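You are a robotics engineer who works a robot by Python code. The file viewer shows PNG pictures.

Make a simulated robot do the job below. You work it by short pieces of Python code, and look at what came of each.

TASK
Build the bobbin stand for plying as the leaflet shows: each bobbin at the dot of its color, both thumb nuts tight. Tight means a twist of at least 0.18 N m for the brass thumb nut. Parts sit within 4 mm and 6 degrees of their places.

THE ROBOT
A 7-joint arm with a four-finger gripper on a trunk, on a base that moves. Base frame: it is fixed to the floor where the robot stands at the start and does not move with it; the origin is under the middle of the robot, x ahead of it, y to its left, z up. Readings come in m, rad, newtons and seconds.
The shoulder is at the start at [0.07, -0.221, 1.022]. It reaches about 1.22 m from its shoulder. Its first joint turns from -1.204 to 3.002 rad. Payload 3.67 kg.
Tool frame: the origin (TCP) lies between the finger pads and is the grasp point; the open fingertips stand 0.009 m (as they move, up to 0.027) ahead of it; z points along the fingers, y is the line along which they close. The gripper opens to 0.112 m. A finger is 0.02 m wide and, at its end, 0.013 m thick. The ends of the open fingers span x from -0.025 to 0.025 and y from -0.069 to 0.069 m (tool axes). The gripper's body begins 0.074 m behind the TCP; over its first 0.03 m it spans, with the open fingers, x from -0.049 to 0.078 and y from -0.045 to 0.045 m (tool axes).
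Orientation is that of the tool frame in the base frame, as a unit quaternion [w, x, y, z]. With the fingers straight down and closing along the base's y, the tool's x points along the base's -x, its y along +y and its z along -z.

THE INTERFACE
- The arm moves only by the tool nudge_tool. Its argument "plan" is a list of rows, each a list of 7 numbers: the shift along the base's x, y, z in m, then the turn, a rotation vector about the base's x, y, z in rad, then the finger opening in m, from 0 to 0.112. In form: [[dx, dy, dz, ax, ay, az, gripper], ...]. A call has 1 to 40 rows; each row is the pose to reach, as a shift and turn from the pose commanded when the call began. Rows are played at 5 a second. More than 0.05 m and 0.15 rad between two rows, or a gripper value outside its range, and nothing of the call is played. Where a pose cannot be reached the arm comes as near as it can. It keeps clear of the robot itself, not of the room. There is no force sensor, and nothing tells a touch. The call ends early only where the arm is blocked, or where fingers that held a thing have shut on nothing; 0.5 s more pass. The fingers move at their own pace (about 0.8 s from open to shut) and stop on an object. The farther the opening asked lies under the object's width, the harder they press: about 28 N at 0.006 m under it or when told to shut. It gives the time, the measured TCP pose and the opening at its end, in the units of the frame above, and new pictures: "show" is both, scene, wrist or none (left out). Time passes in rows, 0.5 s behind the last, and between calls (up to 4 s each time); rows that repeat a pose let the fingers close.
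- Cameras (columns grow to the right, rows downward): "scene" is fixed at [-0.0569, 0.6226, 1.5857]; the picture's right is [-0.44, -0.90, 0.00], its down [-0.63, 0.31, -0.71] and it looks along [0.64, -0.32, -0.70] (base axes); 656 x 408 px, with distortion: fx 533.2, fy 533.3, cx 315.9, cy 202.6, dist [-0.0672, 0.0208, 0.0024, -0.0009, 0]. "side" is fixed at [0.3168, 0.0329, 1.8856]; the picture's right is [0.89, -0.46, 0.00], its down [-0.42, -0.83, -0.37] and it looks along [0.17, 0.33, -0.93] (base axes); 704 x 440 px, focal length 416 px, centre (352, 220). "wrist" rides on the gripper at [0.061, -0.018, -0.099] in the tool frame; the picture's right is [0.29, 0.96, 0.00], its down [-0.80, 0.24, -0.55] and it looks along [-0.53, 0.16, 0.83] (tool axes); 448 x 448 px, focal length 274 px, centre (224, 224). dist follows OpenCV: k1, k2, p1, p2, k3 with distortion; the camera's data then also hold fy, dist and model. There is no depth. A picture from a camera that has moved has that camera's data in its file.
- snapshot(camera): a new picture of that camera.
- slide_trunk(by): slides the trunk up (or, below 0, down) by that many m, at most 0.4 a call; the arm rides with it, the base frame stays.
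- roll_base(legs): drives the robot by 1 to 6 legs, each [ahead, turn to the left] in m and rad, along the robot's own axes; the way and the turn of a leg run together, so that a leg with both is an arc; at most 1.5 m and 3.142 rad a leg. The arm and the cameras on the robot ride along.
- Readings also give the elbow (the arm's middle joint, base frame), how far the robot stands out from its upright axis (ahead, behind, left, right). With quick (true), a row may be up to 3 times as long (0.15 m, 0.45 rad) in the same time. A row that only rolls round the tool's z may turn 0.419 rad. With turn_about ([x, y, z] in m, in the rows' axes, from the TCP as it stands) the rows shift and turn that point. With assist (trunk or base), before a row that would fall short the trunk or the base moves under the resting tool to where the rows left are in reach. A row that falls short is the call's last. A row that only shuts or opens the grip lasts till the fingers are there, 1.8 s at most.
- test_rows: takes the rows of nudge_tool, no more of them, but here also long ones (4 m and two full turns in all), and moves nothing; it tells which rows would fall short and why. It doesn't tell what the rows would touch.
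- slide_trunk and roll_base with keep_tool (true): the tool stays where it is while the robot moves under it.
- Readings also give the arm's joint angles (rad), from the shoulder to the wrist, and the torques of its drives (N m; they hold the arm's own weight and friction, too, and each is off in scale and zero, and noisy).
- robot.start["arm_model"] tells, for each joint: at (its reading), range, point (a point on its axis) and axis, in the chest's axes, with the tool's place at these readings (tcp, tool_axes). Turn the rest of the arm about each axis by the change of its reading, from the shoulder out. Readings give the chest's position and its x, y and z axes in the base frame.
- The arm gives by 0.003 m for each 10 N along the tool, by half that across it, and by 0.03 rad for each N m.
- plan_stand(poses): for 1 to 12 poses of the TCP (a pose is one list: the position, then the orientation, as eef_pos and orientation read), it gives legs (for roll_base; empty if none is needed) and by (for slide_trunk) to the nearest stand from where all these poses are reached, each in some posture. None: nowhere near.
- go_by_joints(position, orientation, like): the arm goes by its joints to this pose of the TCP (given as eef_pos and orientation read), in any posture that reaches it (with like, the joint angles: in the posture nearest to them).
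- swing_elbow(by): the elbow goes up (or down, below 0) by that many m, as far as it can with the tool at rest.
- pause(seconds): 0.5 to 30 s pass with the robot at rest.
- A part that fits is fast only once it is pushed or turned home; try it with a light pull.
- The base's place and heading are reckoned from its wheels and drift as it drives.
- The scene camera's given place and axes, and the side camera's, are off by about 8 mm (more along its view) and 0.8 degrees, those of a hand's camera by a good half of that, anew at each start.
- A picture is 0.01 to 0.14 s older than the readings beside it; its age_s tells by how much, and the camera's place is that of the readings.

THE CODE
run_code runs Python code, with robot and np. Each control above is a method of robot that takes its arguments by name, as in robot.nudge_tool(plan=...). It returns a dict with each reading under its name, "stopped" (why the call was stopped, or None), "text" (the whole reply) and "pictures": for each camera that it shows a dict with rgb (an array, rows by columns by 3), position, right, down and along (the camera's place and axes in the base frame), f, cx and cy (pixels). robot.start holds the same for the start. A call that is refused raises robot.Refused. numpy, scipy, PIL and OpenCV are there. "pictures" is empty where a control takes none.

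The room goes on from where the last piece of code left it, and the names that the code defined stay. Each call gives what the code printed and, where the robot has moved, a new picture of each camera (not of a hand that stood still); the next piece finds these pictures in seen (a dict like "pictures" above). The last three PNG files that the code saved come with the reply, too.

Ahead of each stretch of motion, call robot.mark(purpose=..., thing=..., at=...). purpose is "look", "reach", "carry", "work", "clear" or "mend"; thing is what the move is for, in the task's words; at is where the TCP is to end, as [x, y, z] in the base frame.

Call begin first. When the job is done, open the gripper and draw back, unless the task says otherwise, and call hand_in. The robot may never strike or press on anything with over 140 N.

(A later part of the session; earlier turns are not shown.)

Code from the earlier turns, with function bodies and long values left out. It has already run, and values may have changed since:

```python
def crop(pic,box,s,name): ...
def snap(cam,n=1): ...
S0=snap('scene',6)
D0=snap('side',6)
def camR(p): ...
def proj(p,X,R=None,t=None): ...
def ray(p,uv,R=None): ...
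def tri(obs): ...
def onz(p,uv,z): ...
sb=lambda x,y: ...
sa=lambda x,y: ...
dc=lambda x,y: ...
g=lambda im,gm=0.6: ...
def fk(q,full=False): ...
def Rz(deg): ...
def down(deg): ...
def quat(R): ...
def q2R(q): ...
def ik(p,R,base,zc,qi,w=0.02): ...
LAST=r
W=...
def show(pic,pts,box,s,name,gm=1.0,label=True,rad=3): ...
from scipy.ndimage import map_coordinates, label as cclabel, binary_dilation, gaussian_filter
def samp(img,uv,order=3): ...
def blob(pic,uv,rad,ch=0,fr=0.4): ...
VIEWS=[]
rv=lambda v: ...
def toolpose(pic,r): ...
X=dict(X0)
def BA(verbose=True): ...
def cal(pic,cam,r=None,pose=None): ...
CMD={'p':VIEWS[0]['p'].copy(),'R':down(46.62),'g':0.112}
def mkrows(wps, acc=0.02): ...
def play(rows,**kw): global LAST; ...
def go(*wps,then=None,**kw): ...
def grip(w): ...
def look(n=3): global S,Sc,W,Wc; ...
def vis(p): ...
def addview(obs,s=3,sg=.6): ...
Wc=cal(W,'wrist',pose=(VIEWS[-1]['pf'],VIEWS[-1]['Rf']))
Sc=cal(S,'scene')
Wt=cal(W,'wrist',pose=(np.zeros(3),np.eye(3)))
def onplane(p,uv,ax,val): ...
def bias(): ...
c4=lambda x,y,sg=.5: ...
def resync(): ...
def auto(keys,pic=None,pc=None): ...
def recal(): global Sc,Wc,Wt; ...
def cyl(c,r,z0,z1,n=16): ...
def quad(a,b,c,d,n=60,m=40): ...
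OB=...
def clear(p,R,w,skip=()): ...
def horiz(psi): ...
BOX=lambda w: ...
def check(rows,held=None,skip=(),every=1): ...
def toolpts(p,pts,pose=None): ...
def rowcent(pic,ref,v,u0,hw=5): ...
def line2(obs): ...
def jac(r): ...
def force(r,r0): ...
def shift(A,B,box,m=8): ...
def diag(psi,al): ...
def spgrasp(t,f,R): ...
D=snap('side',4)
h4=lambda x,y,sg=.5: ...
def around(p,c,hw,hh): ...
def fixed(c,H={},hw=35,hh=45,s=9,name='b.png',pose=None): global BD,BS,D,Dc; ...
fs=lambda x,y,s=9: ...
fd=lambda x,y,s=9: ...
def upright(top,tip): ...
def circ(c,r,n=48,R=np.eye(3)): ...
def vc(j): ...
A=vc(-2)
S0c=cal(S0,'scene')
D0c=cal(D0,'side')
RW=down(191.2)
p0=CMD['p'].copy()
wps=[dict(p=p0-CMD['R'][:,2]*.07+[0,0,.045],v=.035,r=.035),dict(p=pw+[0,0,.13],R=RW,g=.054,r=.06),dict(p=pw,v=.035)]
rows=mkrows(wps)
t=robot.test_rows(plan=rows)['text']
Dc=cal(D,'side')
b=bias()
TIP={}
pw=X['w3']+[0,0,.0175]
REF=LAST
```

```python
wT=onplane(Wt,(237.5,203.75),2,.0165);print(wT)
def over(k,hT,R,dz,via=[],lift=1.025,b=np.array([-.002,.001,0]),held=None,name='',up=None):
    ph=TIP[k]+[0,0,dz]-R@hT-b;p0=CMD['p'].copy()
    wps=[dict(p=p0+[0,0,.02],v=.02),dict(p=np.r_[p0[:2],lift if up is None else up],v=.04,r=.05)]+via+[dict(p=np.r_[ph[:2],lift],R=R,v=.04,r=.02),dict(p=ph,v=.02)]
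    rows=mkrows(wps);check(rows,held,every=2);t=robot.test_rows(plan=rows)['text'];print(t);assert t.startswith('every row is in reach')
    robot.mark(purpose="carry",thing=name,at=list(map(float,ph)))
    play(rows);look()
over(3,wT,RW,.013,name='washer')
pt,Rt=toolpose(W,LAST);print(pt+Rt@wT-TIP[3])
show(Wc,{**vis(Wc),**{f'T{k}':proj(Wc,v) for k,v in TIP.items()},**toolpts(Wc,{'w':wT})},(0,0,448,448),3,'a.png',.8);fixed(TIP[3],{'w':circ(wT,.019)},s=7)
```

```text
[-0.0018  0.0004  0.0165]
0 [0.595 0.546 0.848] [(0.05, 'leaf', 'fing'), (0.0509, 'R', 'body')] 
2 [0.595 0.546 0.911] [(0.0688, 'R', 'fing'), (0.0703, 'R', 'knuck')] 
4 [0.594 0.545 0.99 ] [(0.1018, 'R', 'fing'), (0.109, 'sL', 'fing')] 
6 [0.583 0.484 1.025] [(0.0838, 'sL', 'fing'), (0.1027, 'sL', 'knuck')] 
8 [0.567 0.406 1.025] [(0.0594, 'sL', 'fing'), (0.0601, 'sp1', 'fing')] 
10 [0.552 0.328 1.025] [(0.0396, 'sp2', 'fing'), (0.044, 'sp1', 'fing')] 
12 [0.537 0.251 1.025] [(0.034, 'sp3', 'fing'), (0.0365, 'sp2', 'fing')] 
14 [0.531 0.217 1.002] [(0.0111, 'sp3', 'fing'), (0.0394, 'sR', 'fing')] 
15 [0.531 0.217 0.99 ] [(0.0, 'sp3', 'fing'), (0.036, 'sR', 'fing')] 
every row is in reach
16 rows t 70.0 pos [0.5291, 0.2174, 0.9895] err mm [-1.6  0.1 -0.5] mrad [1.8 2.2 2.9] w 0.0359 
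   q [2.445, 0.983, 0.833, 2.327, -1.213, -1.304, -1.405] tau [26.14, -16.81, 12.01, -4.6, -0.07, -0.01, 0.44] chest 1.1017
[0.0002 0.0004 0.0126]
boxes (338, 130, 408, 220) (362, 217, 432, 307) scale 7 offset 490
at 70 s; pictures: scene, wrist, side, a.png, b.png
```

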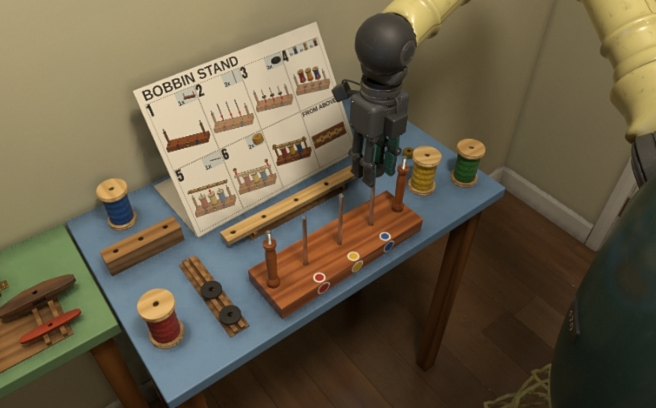

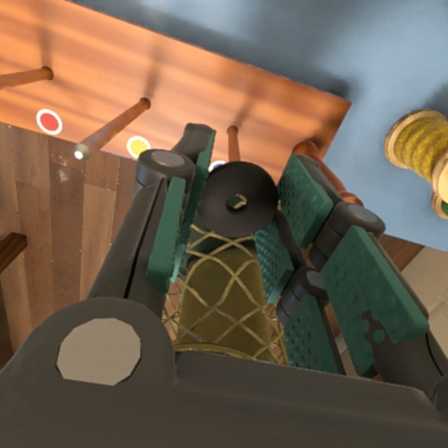

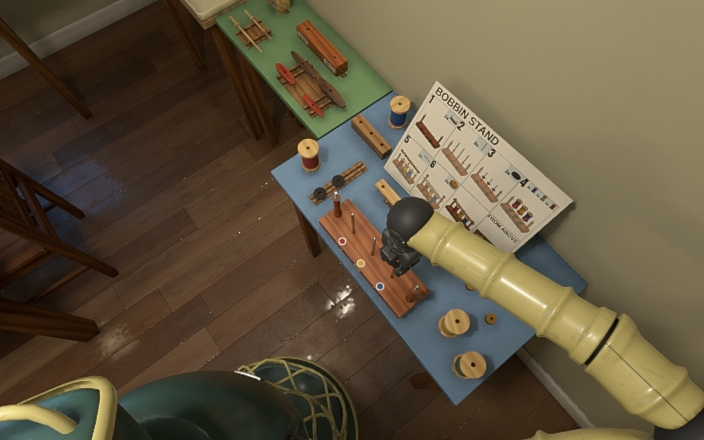

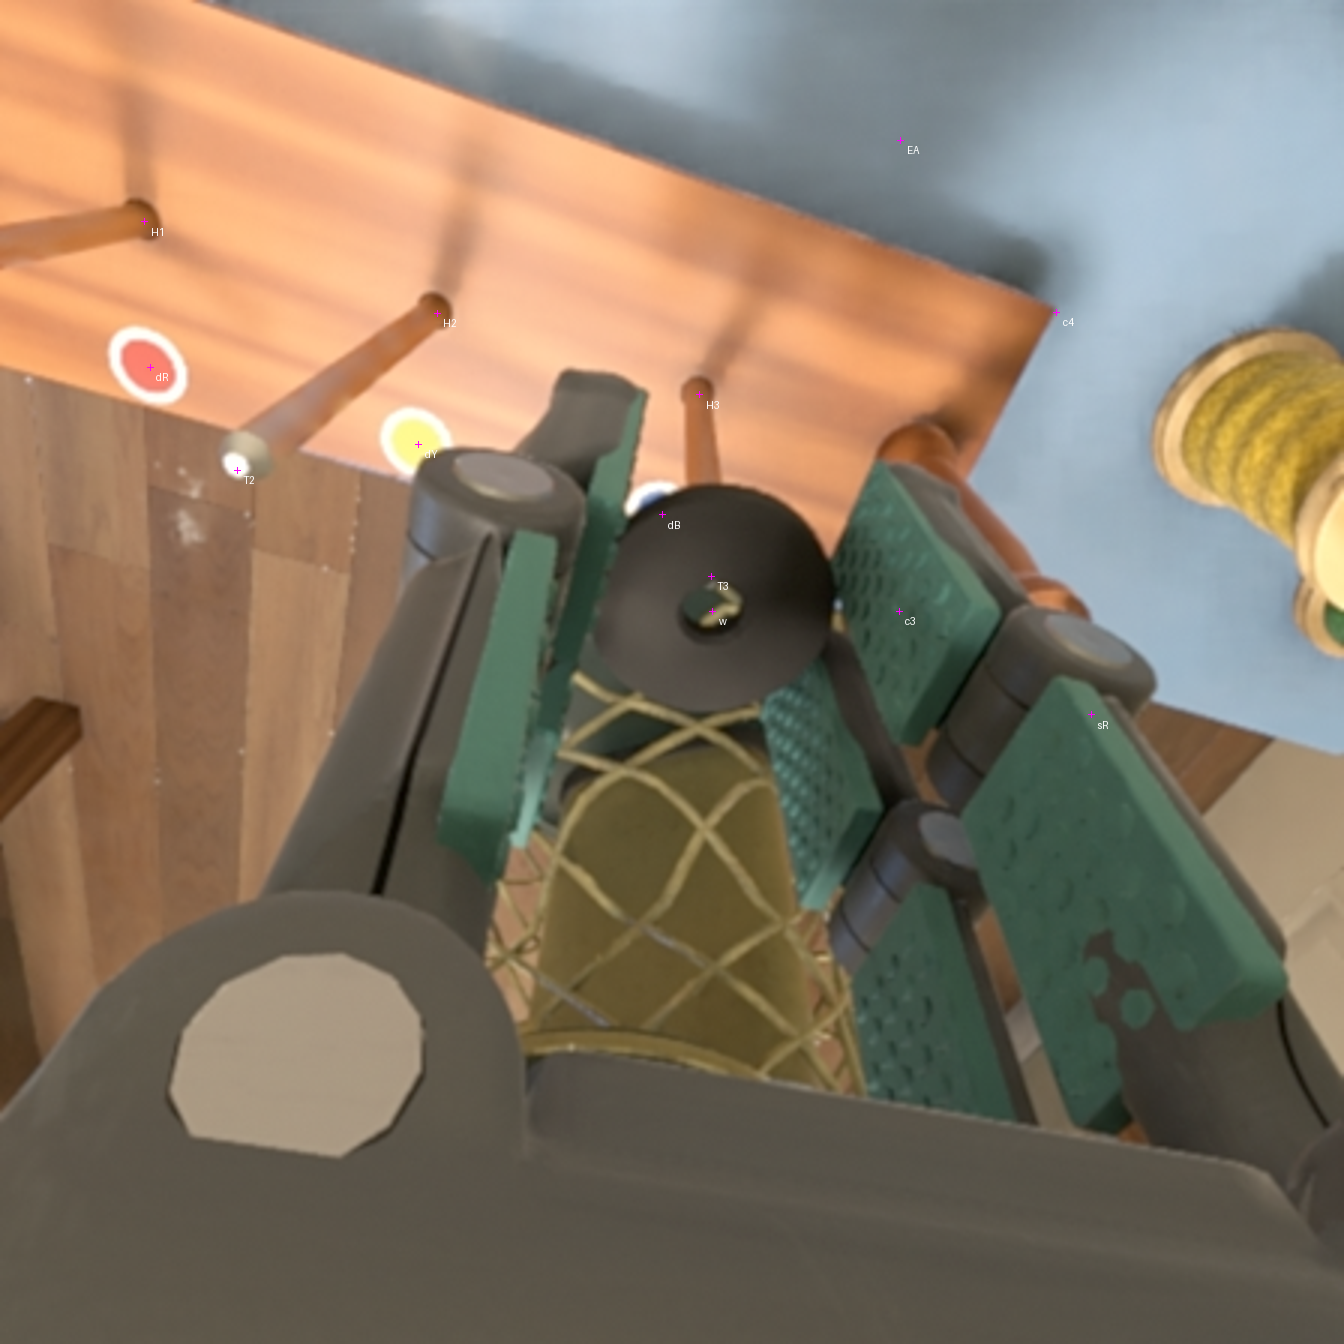

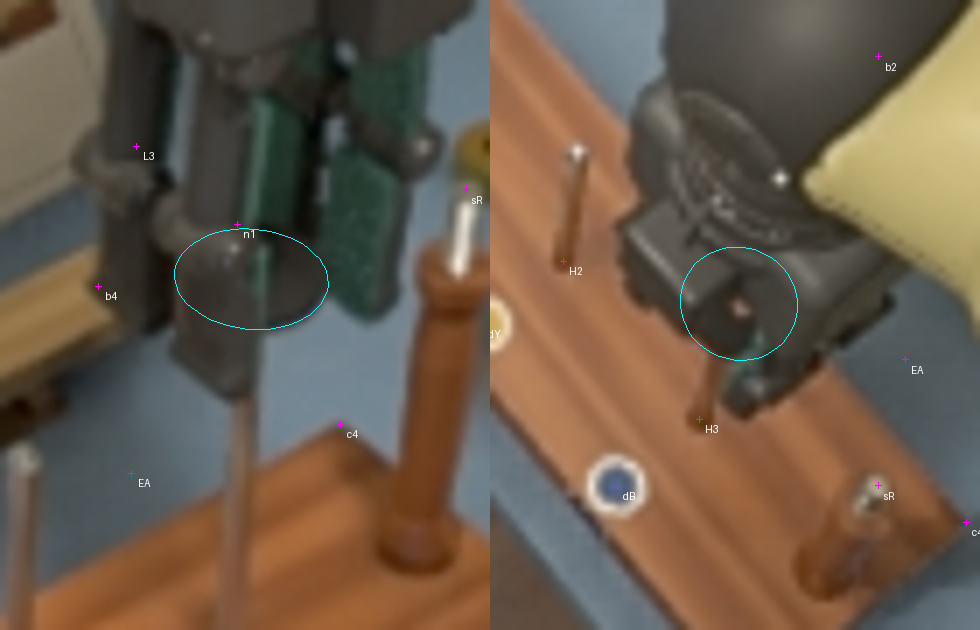

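```python
def thread(k,hT,zend,name,corr=np.zeros(2),zin=.024):
    global REF
    pt,Rt=toolpose(W,LAST);e=np.r_[(TIP[k]-(pt+Rt@hT))[:2]+corr,0];p1=CMD['p']+e
    p2=p1+np.r_[(X[f'H{k}']-TIP[k])[:2],0];p2[2]=zend-(pt[2]-CMD['p'][2]);print('corr',e);assert np.linalg.norm(e)<.005
    REF=LAST;robot.mark(purpose="carry",thing=name,at=list(map(float,p2)))
    go(dict(p=p1-[0,0,.004],v=.008),dict(p=p1-[0,0,zin],v=.007),dict(p=p2,v=.018));force(LAST,REF);look()
thread(3,wT,.896,'washer onto the right spindle',corr=np.array([.0005,.0005]))
```

```text
corr [0.0003 0.0001 0.    ]
8 rows t 71.9 pos [0.5268, 0.2154, 0.8961] err mm [-1.8  0.7 -0.3] mrad [2.  0.2 2.9] w 0.0359 
   q [2.311, 0.97, 0.756, 2.361, -1.4, -1.178, -1.333] tau [27.84, -15.53, 12.13, -0.92, -0.09, -0.05, 0.36] chest 1.1019
   F on tool [ 1.2  0.9 -0.8] dtau [ 1.7   1.28  0.12  3.68 -0.02 -0.04 -0.08]
at 72 s; pictures: scene, wrist, side
```

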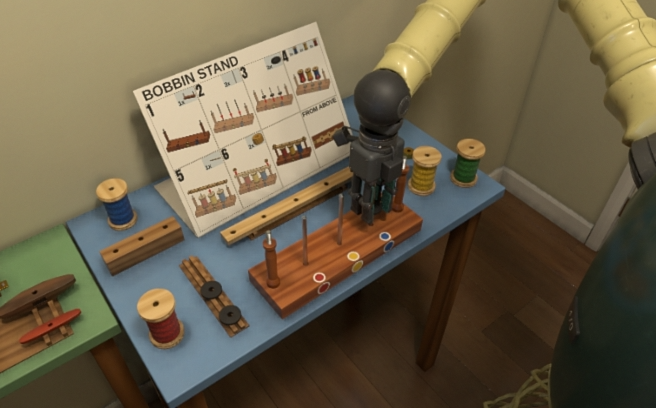

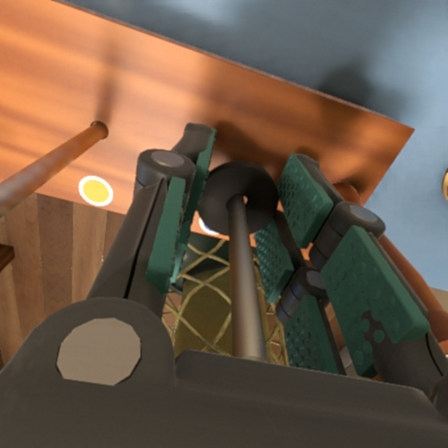

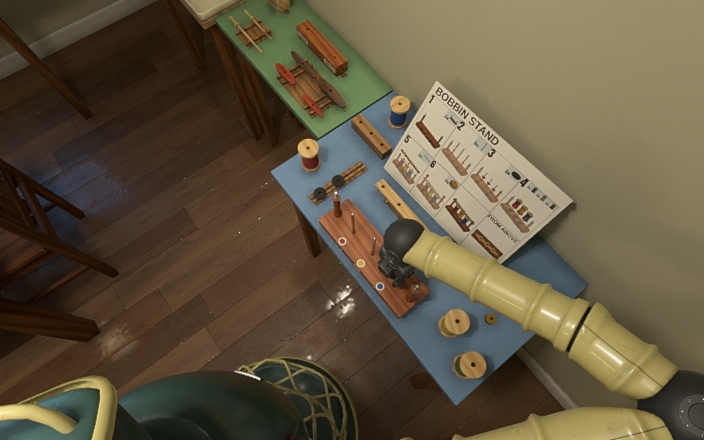

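```python
def nextto(p,R,g_,name,lift=1.025,via=[],vlast=.02,skip=(),zabove=.04):
    p0=CMD['p'].copy()
    wps=[dict(p=np.r_[p0[:2],lift],v=.04,r=.025)]+via+[dict(p=np.r_[p[:2],lift],R=R,g=g_,v=.045,r=.035),dict(p=p+[0,0,zabove],v=.04),dict(p=p,v=vlast)]
    rows=mkrows(wps);t=robot.test_rows(plan=rows)['text'];assert t.startswith('every row is in reach'),t
    cl=sorted((clear(CMD['p']+r[:3],rv(r[3:6])@CMD['R'],r[6],skip)[0],i) for i,r in enumerate(rows));print(cl[:4]);assert cl[0][0][0]>.004
    robot.mark(purpose="reach",thing=name,at=list(map(float,p)))
    play(rows);look()
robot.mark(purpose="clear",thing="washer",at=list(map(float,CMD['p'])))
grip(.052);look();crop(W,(100,80,350,330),3,'a.png')
nextto(X['w2']+[0,0,.0175]-[-.002,.002,-.0005],RW,.054,'second washer',skip=['sp3'])
pt,Rt=toolpose(W,LAST);print(Rt.T@(X['w2']-pt))
```

```text
1 rows t 72.6 pos [0.5265, 0.2155, 0.8966] err mm [-2.1  0.8  0.2] mrad [2.  0.2 2.9] w 0.0517 
   q [2.311, 0.97, 0.756, 2.361, -1.4, -1.178, -1.335] tau [26.93, -14.9, 12.07, -1.51, 0.07, -0.09, 0.26] chest 1.1019
[((0.0078, 'sR', 'knuck'), 0), ((0.0134, 'sR', 'knuck'), 1), ((0.0172, 'sR', 'fing'), 2), ((0.0221, 'stand', 'knuck'), 17)]
18 rows t 76.7 pos [0.5297, 0.5348, 0.8345] err mm [-3.5  1.6  0. ] mrad [ 0.  -0.   2.9] w 0.0547 
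   q [1.991, 0.363, 0.902, 1.703, -1.194, -1.049, -1.424] tau [46.81, 0.87, 13.55, -3.98, -0.11, 0.06, 0.39] chest 1.1015
[0.0015 0.0007 0.0179]
at 77 s; pictures: scene, wrist, side, a.png
```

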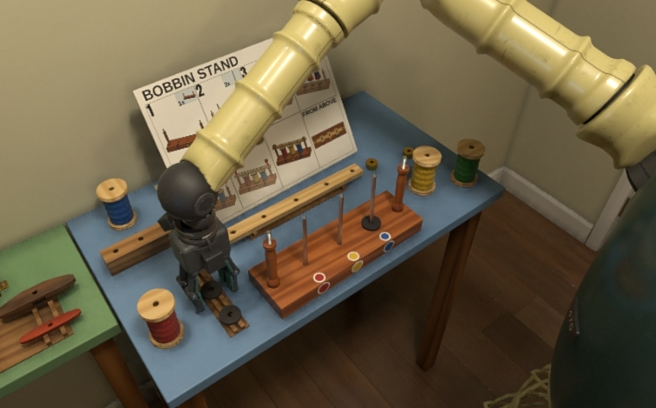

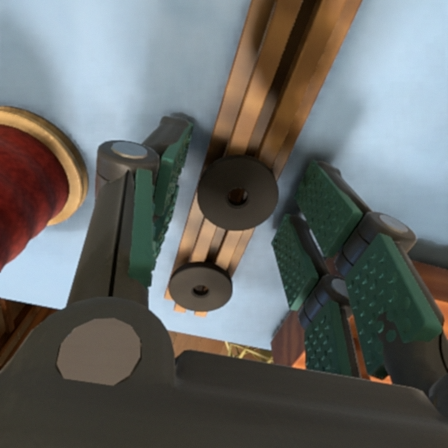

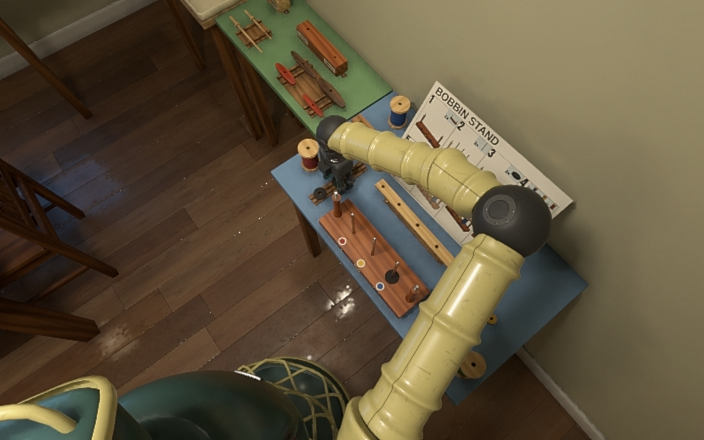

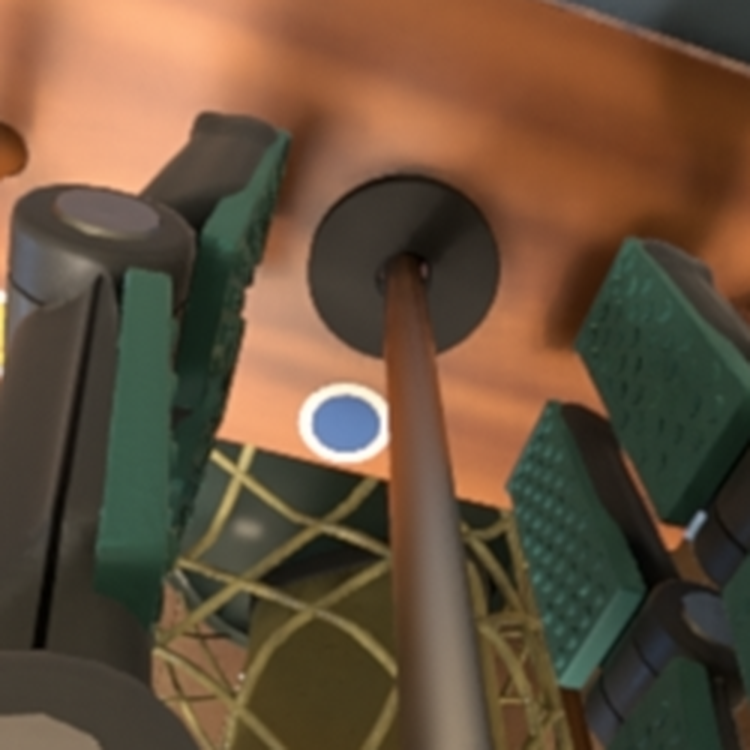

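```python
grip(.028);look();assert .033<LAST['width']<.039
pt,Rt=toolpose(W,LAST);uv=blob(W,(238,198),9)+[0,1.2];wT=onplane(Wt,uv,2,pt[2]-X['w2'][2]);print(uv,wT);assert np.abs(wT[:2]).max()<.004
over(2,wT,RW,.013,name='second washer')
pt,Rt=toolpose(W,LAST);print(pt+Rt@wT-TIP[2])
show(Wc,{**vis(Wc),**{f'T{k}':proj(Wc,v) for k,v in TIP.items()},**toolpts(Wc,{'w':wT,'wc':circ(wT,.019)})},(0,0,448,300),3,'a.png',.8)
```

```text
1 rows t 77.8 pos [0.531, 0.535, 0.8358] err mm [-2.2  1.8  1.3] mrad [-0.2  2.  -7.3] w 0.036 
   q [1.991, 0.363, 0.901, 1.702, -1.192, -1.047, -1.419] tau [45.2, -0.03, 13.1, -4.56, 0.01, 0.03, 0.44] chest 1.1015
[236.0231 198.5561] [-0.0008 -0.0005  0.0193]
0 [0.533 0.533 0.848] [(0.0303, 'sL', 'body'), (0.0385, 'stand', 'fing')] 
2 [0.533 0.533 0.908] [(0.0416, 'sL', 'body'), (0.0474, 'R', 'fing')] 
4 [0.533 0.533 0.984] [(0.0603, 'sL', 'fing'), (0.0661, 'sL', 'knuck')] 
6 [0.528 0.479 1.025] [(0.0387, 'sL', 'fing'), (0.0745, 'sL', 'knuck')] 
8 [0.522 0.402 1.025] [(0.0317, 'sL', 'fing'), (0.0342, 'sp1', 'fing')] 
10 [0.515 0.326 1.025] [(0.034, 'sp2', 'fing'), (0.0361, 'sp1', 'fing')] 
12 [0.512 0.29  1.005] [(0.0142, 'sp2', 'fing'), (0.047, 'sp3', 'fing')] 
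13 [0.512 0.29  0.994] [(0.0028, 'sp2', 'fing'), (0.0448, 'sp2', 'knuck')] 
every row is in reach
14 rows t 81.0 pos [0.5111, 0.2897, 0.9932] err mm [-0.5 -0.4 -0.6] mrad [-0.2  2.  -7.3] w 0.036 
   q [2.382, 0.803, 0.881, 2.229, -1.157, -1.229, -1.36] tau [30.02, -10.9, 12.77, -4.56, 0.01, -0.08, 0.34] chest 1.1017
[0.0005 0.0001 0.0127]
at 81 s; pictures: scene, wrist, side, a.png
```

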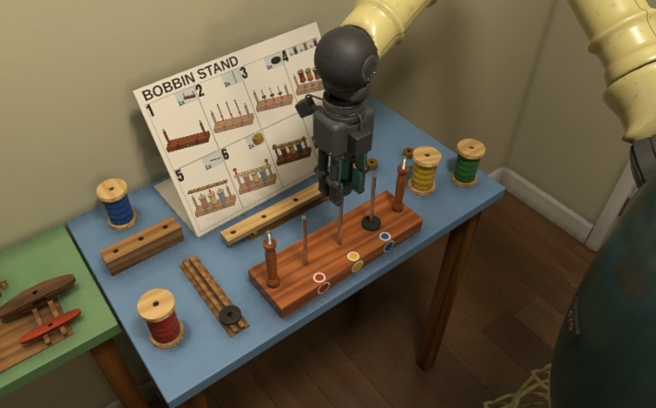

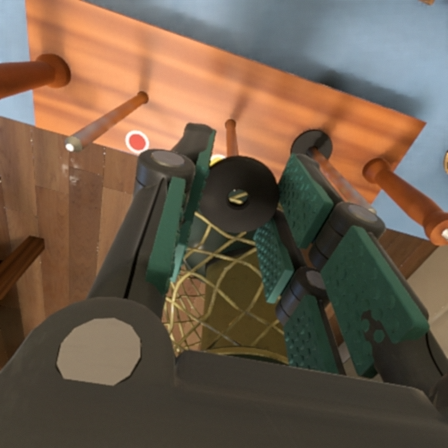

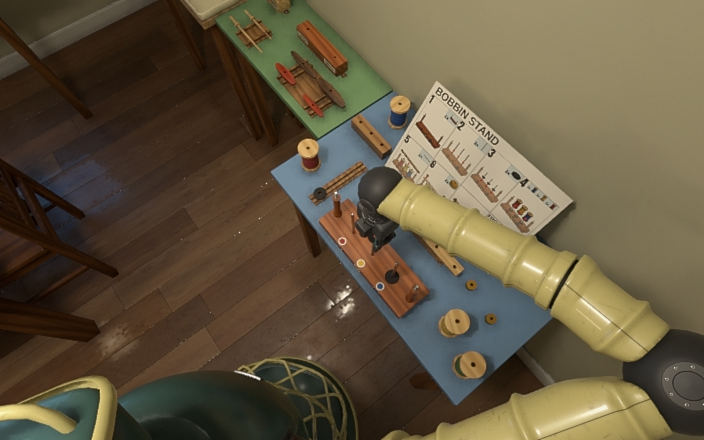

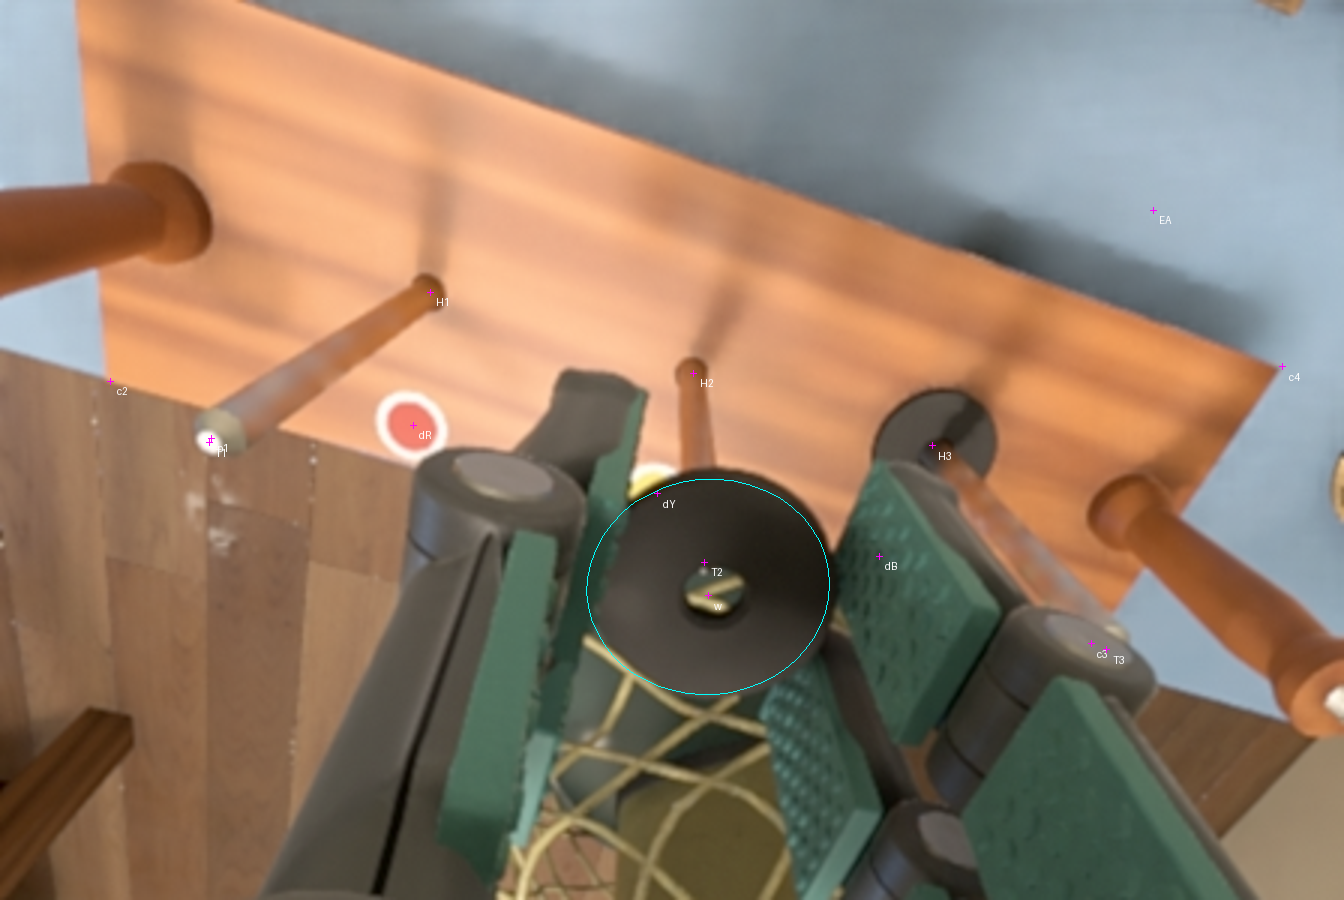

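```python
wT=onplane(Wt,(715/3,595/3),2,.018);print(wT)
thread(2,wT,.896,'second washer onto the middle spindle')
```

```text
[0.0003 0.0002 0.018 ]
corr [-0.0017  0.0004  0.    ]
test: every row is in reach
9 rows t 83.2 pos [0.5101, 0.2914, 0.8963] err mm [-0.4  1.1 -0. ] mrad [-0.2  2.  -7.3] w 0.036 
   q [2.257, 0.773, 0.806, 2.257, -1.326, -1.098, -1.279] tau [33.34, -9.4, 12.51, -2.8, -0.02, -0.07, 0.33] chest 1.1023
   F on tool [ 0.3  0.6 -1.7] dtau [ 3.32  1.5  -0.26  1.76 -0.03  0.01 -0.01]
at 83 s; pictures: scene, wrist, side
```

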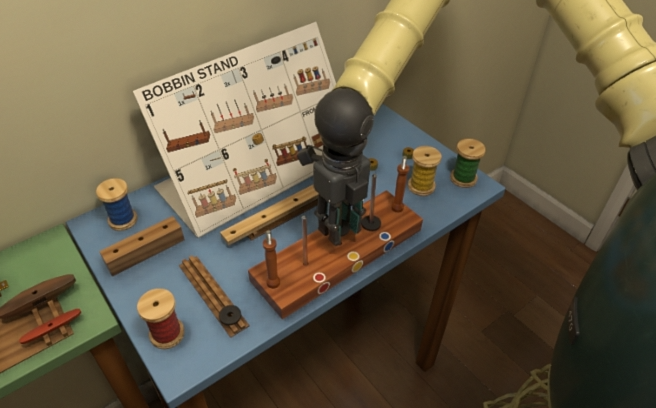

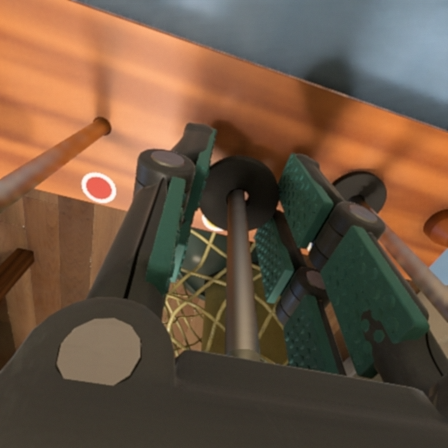

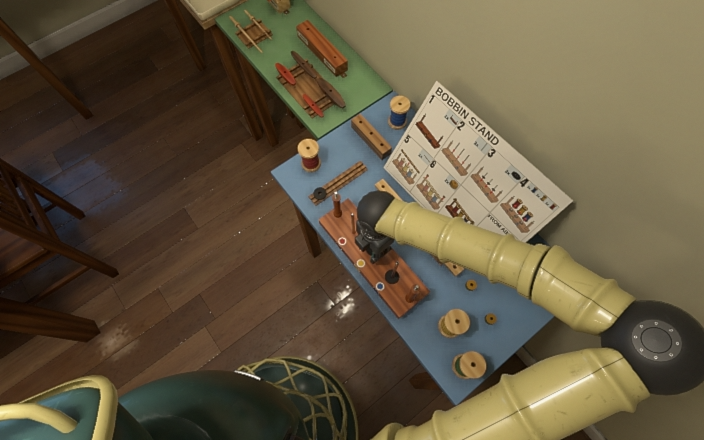

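```python
robot.mark(purpose="clear",thing="second washer",at=list(map(float,CMD['p'])))
grip(.052)
nextto(X['w1']+[0,0,.0175]-[-.0025,.002,0],RW,.054,'third washer',skip=['sp2'])
pt,Rt=toolpose(W,LAST);e=Rt.T@(X['w1']-pt);print(e);assert np.abs(e[:2]).max()<.003
grip(.028);look();assert .033<LAST['width']<.039
wT=np.array([e[0]*.6,0,e[2]])
over(1,wT,RW,.013,name='third washer',b=np.array([-.001,.0005,0]))
pt,Rt=toolpose(W,LAST);print(pt+Rt@wT-TIP[1])
show(Wc,{**vis(Wc),**{f'T{k}':proj(Wc,v) for k,v in TIP.items()},**toolpts(Wc,{'w':wT,'wc':circ(wT,.019)})},(0,0,448,300),3,'a.png',.8)
```

```text
1 rows t 83.7 pos [0.5101, 0.2914, 0.896] err mm [-0.4  1.1 -0.3] mrad [1.8 2.2 2.9] w 0.0513 
   q [2.257, 0.773, 0.806, 2.257, -1.328, -1.098, -1.288] tau [32.51, -9.67, 12.95, -3.06, 0.0, -0.05, 0.4] chest 1.1023
[((0.0224, 'stand', 'knuck'), 15), ((0.0245, 'sL', 'knuck'), 11), ((0.0245, 'sL', 'knuck'), 12), ((0.0245, 'sL', 'knuck'), 13)]
16 rows t 87.5 pos [0.4712, 0.521, 0.8336] err mm [ 1.4 -0.4 -0.3] mrad [ 0.2 -2.  -5.3] w 0.0548 
   q [2.021, 0.323, 0.901, 1.805, -1.211, -1.009, -1.288] tau [45.02, 1.83, 13.4, -3.54, -0.15, -0.02, 0.41] chest 1.1017
[-0.0023 -0.0012  0.0178]
1 rows t 88.0 pos [0.4707, 0.5215, 0.8334] err mm [ 0.9  0.1 -0.5] mrad [ 0.2 -2.  -5.3] w 0.0372 
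   q [2.021, 0.321, 0.902, 1.805, -1.211, -1.007, -1.288] tau [43.44, 1.24, 13.15, -3.9, -0.03, 0.0, 0.34] chest 1.1017
0 [0.47  0.521 0.847] [(0.0265, 'sL', 'body'), (0.0375, 'sL', 'knuck')] 
2 [0.47  0.521 0.905] [(0.037, 'sL', 'body'), (0.0375, 'sL', 'knuck')] 
4 [0.47  0.521 0.979] [(0.0464, 'sL', 'fing'), (0.0533, 'sL', 'knuck')] 
6 [0.477 0.474 1.025] [(0.0307, 'sL', 'fing'), (0.072, 'sL', 'knuck')] 
8 [0.489 0.4   1.025] [(0.0303, 'sL', 'fing'), (0.034, 'sp1', 'fing')] 
10 [0.493 0.37  1.003] [(0.0123, 'sp1', 'fing'), (0.0361, 'sL', 'fing')] 
11 [0.493 0.37  0.992] [(0.0014, 'sp1', 'fing'), (0.0345, 'sL', 'fing')] 
every row is in reach
12 rows t 90.8 pos [0.4901, 0.3715, 0.9917] err mm [-3.2  1.7 -0.7] mrad [-0.   0.  -5.3] w 0.0372 
   q [2.309, 0.634, 0.932, 2.101, -1.114, -1.183, -1.333] tau [34.62, -7.65, 13.47, -5.28, -0.11, 0.04, 0.45] chest 1.1015
[-0.0017  0.002   0.0126]
at 91 s; pictures: scene, wrist, side, a.png
```

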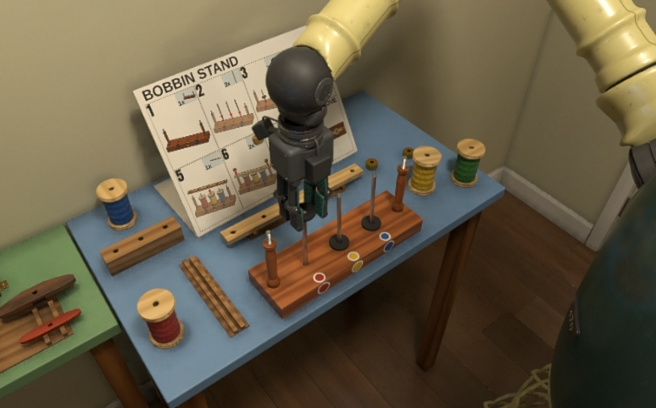

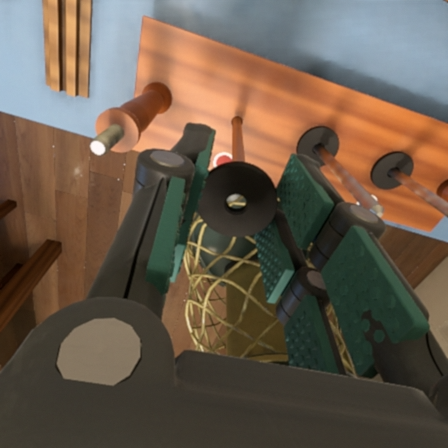

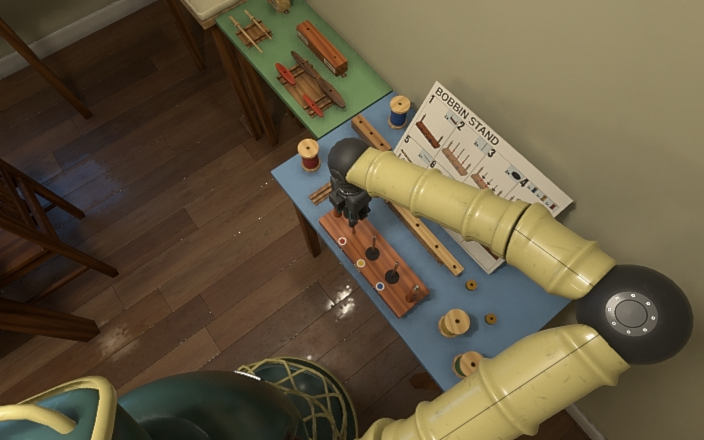

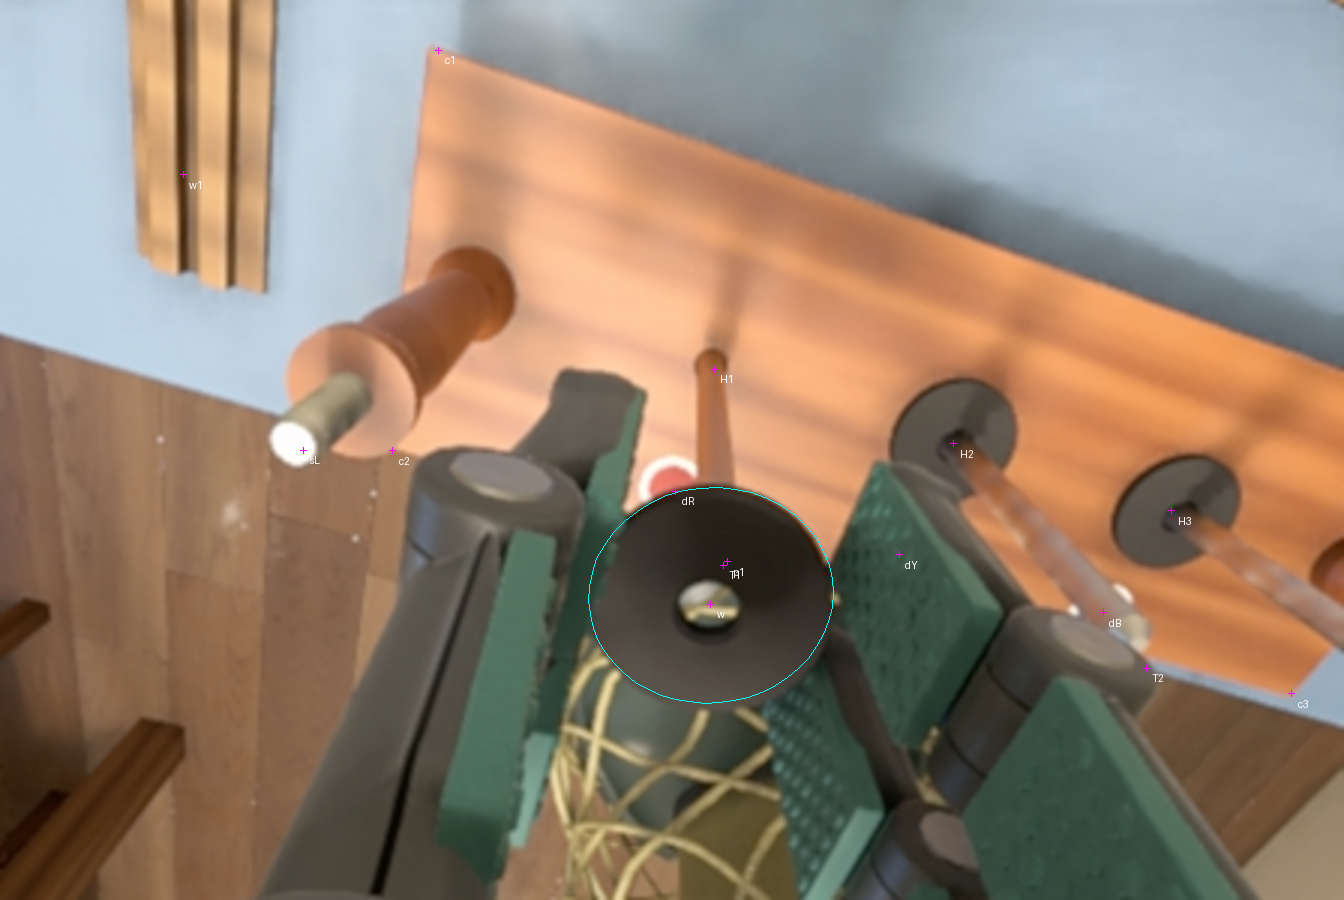

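```python
addview({'sL':(294,443,.3),'H1':(711,364,.6),'c1':(430,46,.8)});BA();recal();v=VIEWS[-1]
pt,Rt=toolpose(W,LAST);wT=onplane(Wt,(709/3,609/3),2,.0175)
corr=(pt+Rt@wT-(v['pf']+v['Rf']@wT))[:2];print(corr,X['p1']-TIP[1],X['sL'],X['sR'])
TIP[1]=(TIP[1]+X['p1'])/2
thread(1,wT,.896,'third washer onto the left spindle',corr=corr)
```

```text
cost 65.39129739565657 n 271
scene [ 0.0053 -0.0038 -0.0038  0.0036 -0.0017 -0.0055] side [-0.0028 -0.0029 -0.0033  0.0022  0.0008 -0.0075]
he [-0.0053 -0.0058  0.0047  0.0026 -0.0002 -0.0005] +- [0.0003 0.0002 0.0004 0.0013 0.0014 0.0011] pads [-0.0002  0.0002  0.0004 -0.0003]
rms {'scene': 0.29, 'side': 0.23, 'he': 0.6, 0: 0.3, 1: 0.56, 2: 0.37, 3: 0.29, 4: 0.13, 5: 0.29, 6: 0.38, 7: 0.28, 8: 0.31, 9: 0.52, 10: 0.38, 11: 0.09, 12: 0.24}
[0.0003 0.001 ] [0.001  0.     0.0002] [0.4806 0.4364 0.9669] [0.5378 0.1467 0.967 ]
corr [ 0.0033 -0.0009  0.    ]
test: every row is in reach
9 rows t 92.9 pos [0.4978, 0.3678, 0.8954] err mm [-1.5  0.9 -1. ] mrad [ 0.2 -2.  -5.3] w 0.0372 
   q [2.201, 0.616, 0.853, 2.128, -1.265, -1.061, -1.274] tau [36.5, -5.54, 13.17, -3.17, 0.03, 0.05, 0.32] chest 1.1013
   F on tool [ 0.9  1.1 -0.8] dtau [ 1.88  2.11 -0.3   2.11  0.14  0.01 -0.13]
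at 93 s; pictures: scene, wrist, side
```

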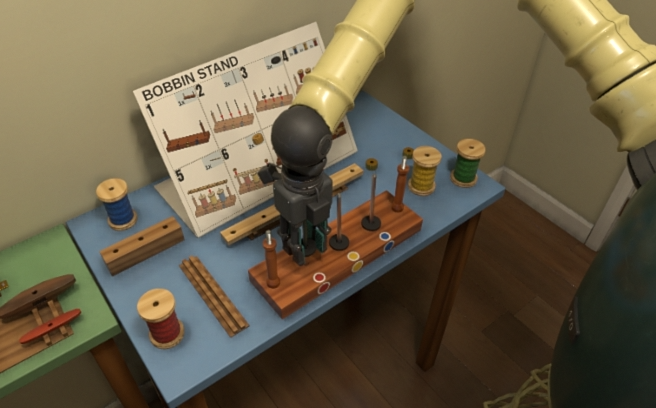

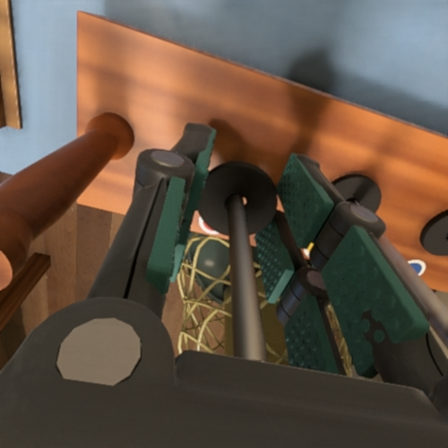

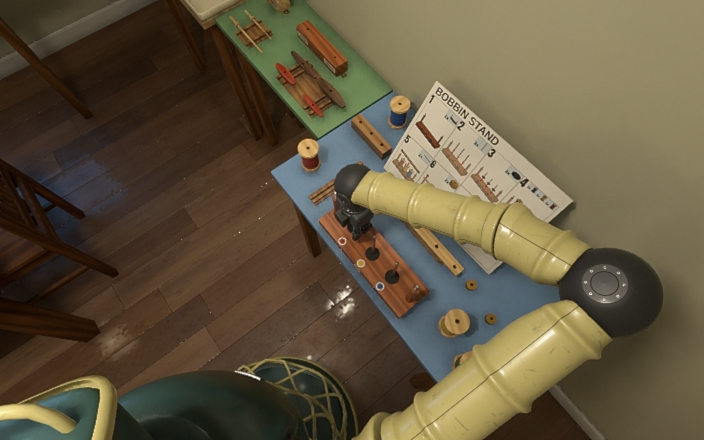

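```python
robot.mark(purpose="clear",thing="third washer",at=list(map(float,CMD['p'])))
grip(.052)
nextto(X['R']+[0,0,.004]-[-.0015,.001,0],down(146),.078,'red bobbin',skip=['sp1','R'],zabove=.035)
pt,Rt=toolpose(W,LAST);e=Rt.T@(X['R']-pt);print(e)
show(Wc,{**vis(Wc),'c':proj(Wc,circ(X['R'],.029))},(60,60,390,360),3,'a.png',1);fixed(X['H2']+[0,0,.09],hw=50,hh=60,s=7)
```

```text
1 rows t 93.4 pos [0.498, 0.3678, 0.8952] err mm [-1.3  0.9 -1.2] mrad [-0.   0.  -5.3] w 0.0518 
   q [2.199, 0.616, 0.853, 2.128, -1.265, -1.061, -1.274] tau [36.96, -6.14, 13.04, -3.82, 0.03, -0.07, 0.43] chest 1.1013
[((0.0103, 'sL', 'knuck'), 0), ((0.016, 'sL', 'knuck'), 1), ((0.0203, 'sL', 'fing'), 2), ((0.03, 'sL', 'fing'), 4)]
15 rows t 97.0 pos [0.4881, 0.6303, 0.8925] err mm [-1.9  1.2 -0.7] mrad [-2.5 -1.3 -1.4] w 0.0767 
   q [2.065, 0.145, 0.867, 1.496, -0.955, -1.072, -0.726] tau [48.28, 4.39, 11.1, -7.2, -0.15, 0.07, 0.44] chest 1.1018
[0.0009 0.0007 0.0038]
boxes (290, 149, 390, 269) (324, 183, 424, 303) scale 7 offset 700
at 97 s; pictures: scene, wrist, side, a.png, b.png
```

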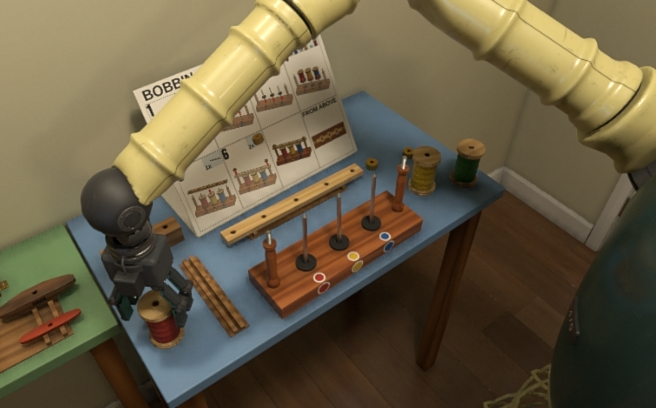

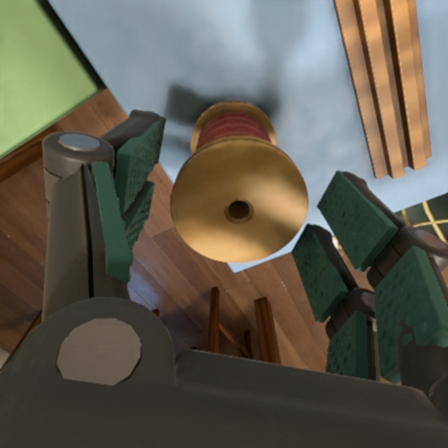

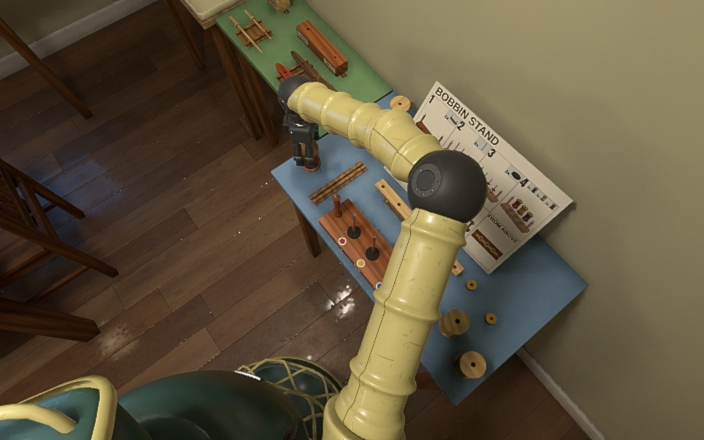

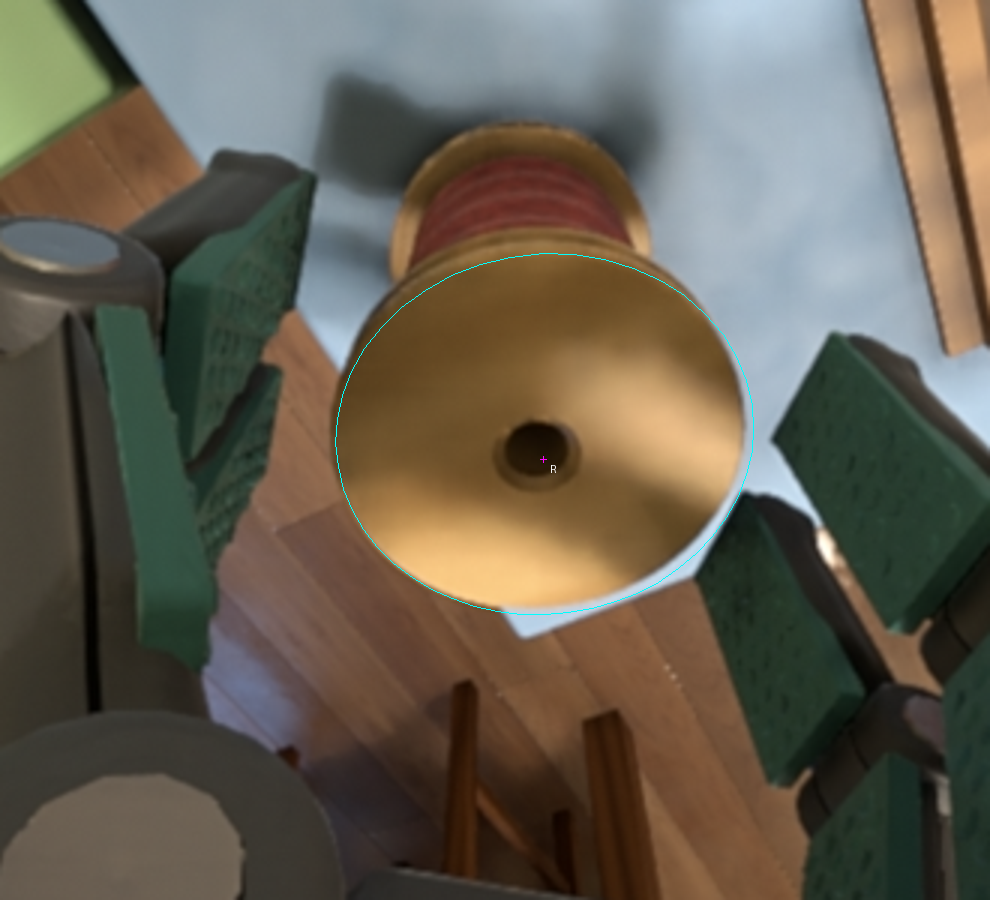

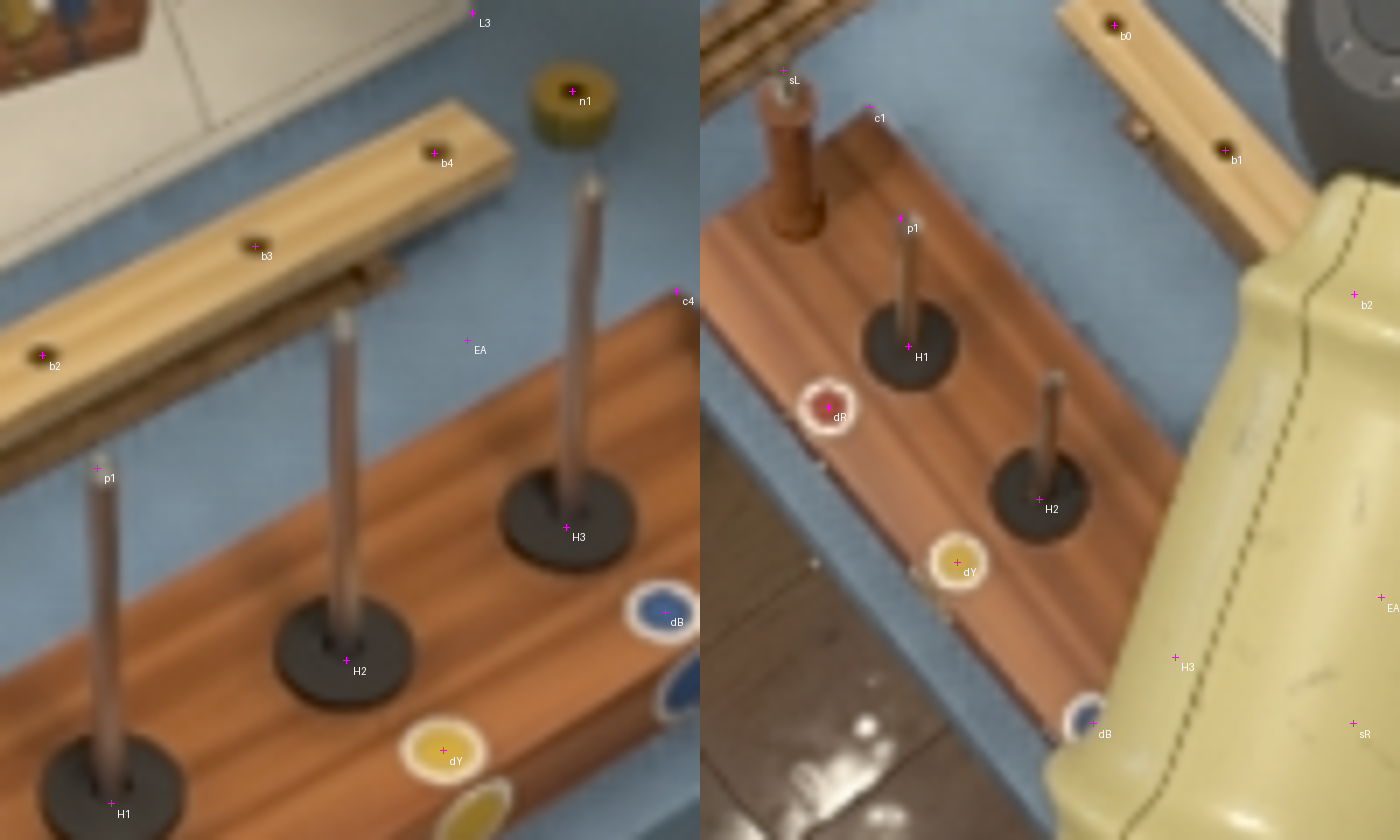

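```python
ZS=.9615
def tipfit(a,c=None,w=None,s=7):
    Q=[onz(Sc,fs(*a,s),ZS)] if a is not None else []
    if c is not None: Q+=[onz(Dc,fd(*c,s),ZS)]*2
    if w is not None: Q+=[onz(Wc,w,ZS)]*3
    print('  spread',np.round((np.unique(Q,axis=0)-np.mean(Q,0))[:,:2]*1e3,1).tolist());return np.mean(Q,0)
TIP[1]=tipfit((100,460),(912,221));TIP[2]=tipfit((342,314),(1054,378));TIP[3]=tipfit((592,178))
for k in TIP: print(k,TIP[k]-X[f'H{k}'])
grip(.048);look();assert .053<LAST['width']<.061
pt,Rt=toolpose(W,LAST);zt=pt[2]-X['R'][2]
def fitcirc(pc,c,r,R=np.eye(3),arc=None,rng=.003,ch=0):
    img=gaussian_filter(pc['rgb'].astype(float),(.7,.7,0));a=np.linspace(0,2*np.pi,120,endpoint=False) if arc is None else np.radians(np.linspace(*arc,80))
    U=np.stack([np.cos(a),np.sin(a),0*a],-1)@R.T;best=(-1,None);c=np.array(c,float)
    for st,n in((rng/6,6),(rng/30,5)):
        c0=c.copy()
        for i in range(-n,n+1):
            for j in range(-n,n+1):
                cc=c0+R@[i*st,j*st,0];d=samp(img,proj(pc,cc+U*(r+.0005)),1)-samp(img,proj(pc,cc+U*(r-.0005)),1);sc=np.sqrt(np.linalg.norm(d,axis=1)).mean()
                if sc>best[0]:best=(sc,cc)
        c=best[1]
    return c
HB=.0875
bt=fitcirc(Wt,[.001,0,zt],.0288);bb=fitcirc(Wt,[.001,0,zt+HB-.002],.0288,arc=(-100,55));print(bt,bb)
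OB.pop('R');RB_=down(101.2);bT=np.r_[bb[:2],zt+HB]
over(1,bT,RB_,.010,lift=1.085,name='red bobbin',b=np.array([-.002,.001,-.0005]))
pt,Rt=toolpose(W,LAST);print(pt+Rt@bT-TIP[1])
HH={'t':circ(bt,.029),'b':circ(bT,.029),'bc':bT}
show(Wc,{**vis(Wc),**{f'T{k}':proj(Wc,v) for k,v in TIP.items()},**toolpts(Wc,HH)},(0,0,448,300),3,'a.png',.8);fixed(TIP[1]+[0,0,.03],HH)
```

```text
spread [[-0.4, 0.6], [0.2, -0.3]]
  spread [[-0.5, -0.1], [1.0, 0.2]]
  spread [[0.0, 0.0]]
1 [ 0.0005 -0.0003  0.1261]
2 [0.0017 0.0035 0.1259]
3 [0.0025 0.0009 0.1259]
1 rows t 98.4 pos [0.4876, 0.6297, 0.8958] err mm [-2.4  0.6  2.6] mrad [-0.  -0.  -1.4] w 0.0556 
   q [2.066, 0.147, 0.867, 1.496, -0.955, -1.072, -0.728] tau [46.38, 3.35, 11.16, -7.35, -0.07, -0.11, 0.37] chest 1.1018
[ 0.0021 -0.0025  0.0063] [ 0.0011 -0.0034  0.0918]
0 [0.49  0.629 0.907] [(0.1233, 'sL', 'body'), (0.1253, 'sL', 'knuck')] 
2 [0.49  0.629 0.969] [(0.132, 'sL', 'knuck'), (0.1347, 'sL', 'fing')] 
4 [0.49  0.628 1.048] [(0.1522, 'sL', 'fing'), (0.1635, 'sL', 'knuck')] 
6 [0.491 0.579 1.085] [(0.1299, 'sL', 'fing'), (0.1567, 'sL', 'knuck')] 
8 [0.492 0.5   1.085] [(0.0922, 'sL', 'fing'), (0.1299, 'sp1', 'fing')] 
10 [0.492 0.422 1.085] [(0.09, 'sL', 'fing'), (0.0969, 'sp1', 'fing')] 
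12 [0.493 0.368 1.078] [(0.0868, 'sp1', 'fing'), (0.0921, 'sL', 'fing')] 
13 [0.493 0.367 1.066] [(0.0748, 'sp1', 'fing'), (0.0816, 'sL', 'fing')] 
every row is in reach
14 rows t 101.7 pos [0.4937, 0.3672, 1.0648] err mm [ 0.6  0.  -1. ] mrad [-0.  -0.  -5.7] w 0.0556 
   q [2.608, 0.485, 0.691, 2.059, -0.805, -1.072, 0.005] tau [31.77, -5.91, 10.52, -9.05, -0.11, 0.04, 0.26] chest 1.1019
[ 0.0028 -0.      0.0093]
boxes (269, 156, 339, 246) (319, 164, 389, 254) scale 9 offset 630
at 102 s; pictures: scene, wrist, side, a.png, b.png
```

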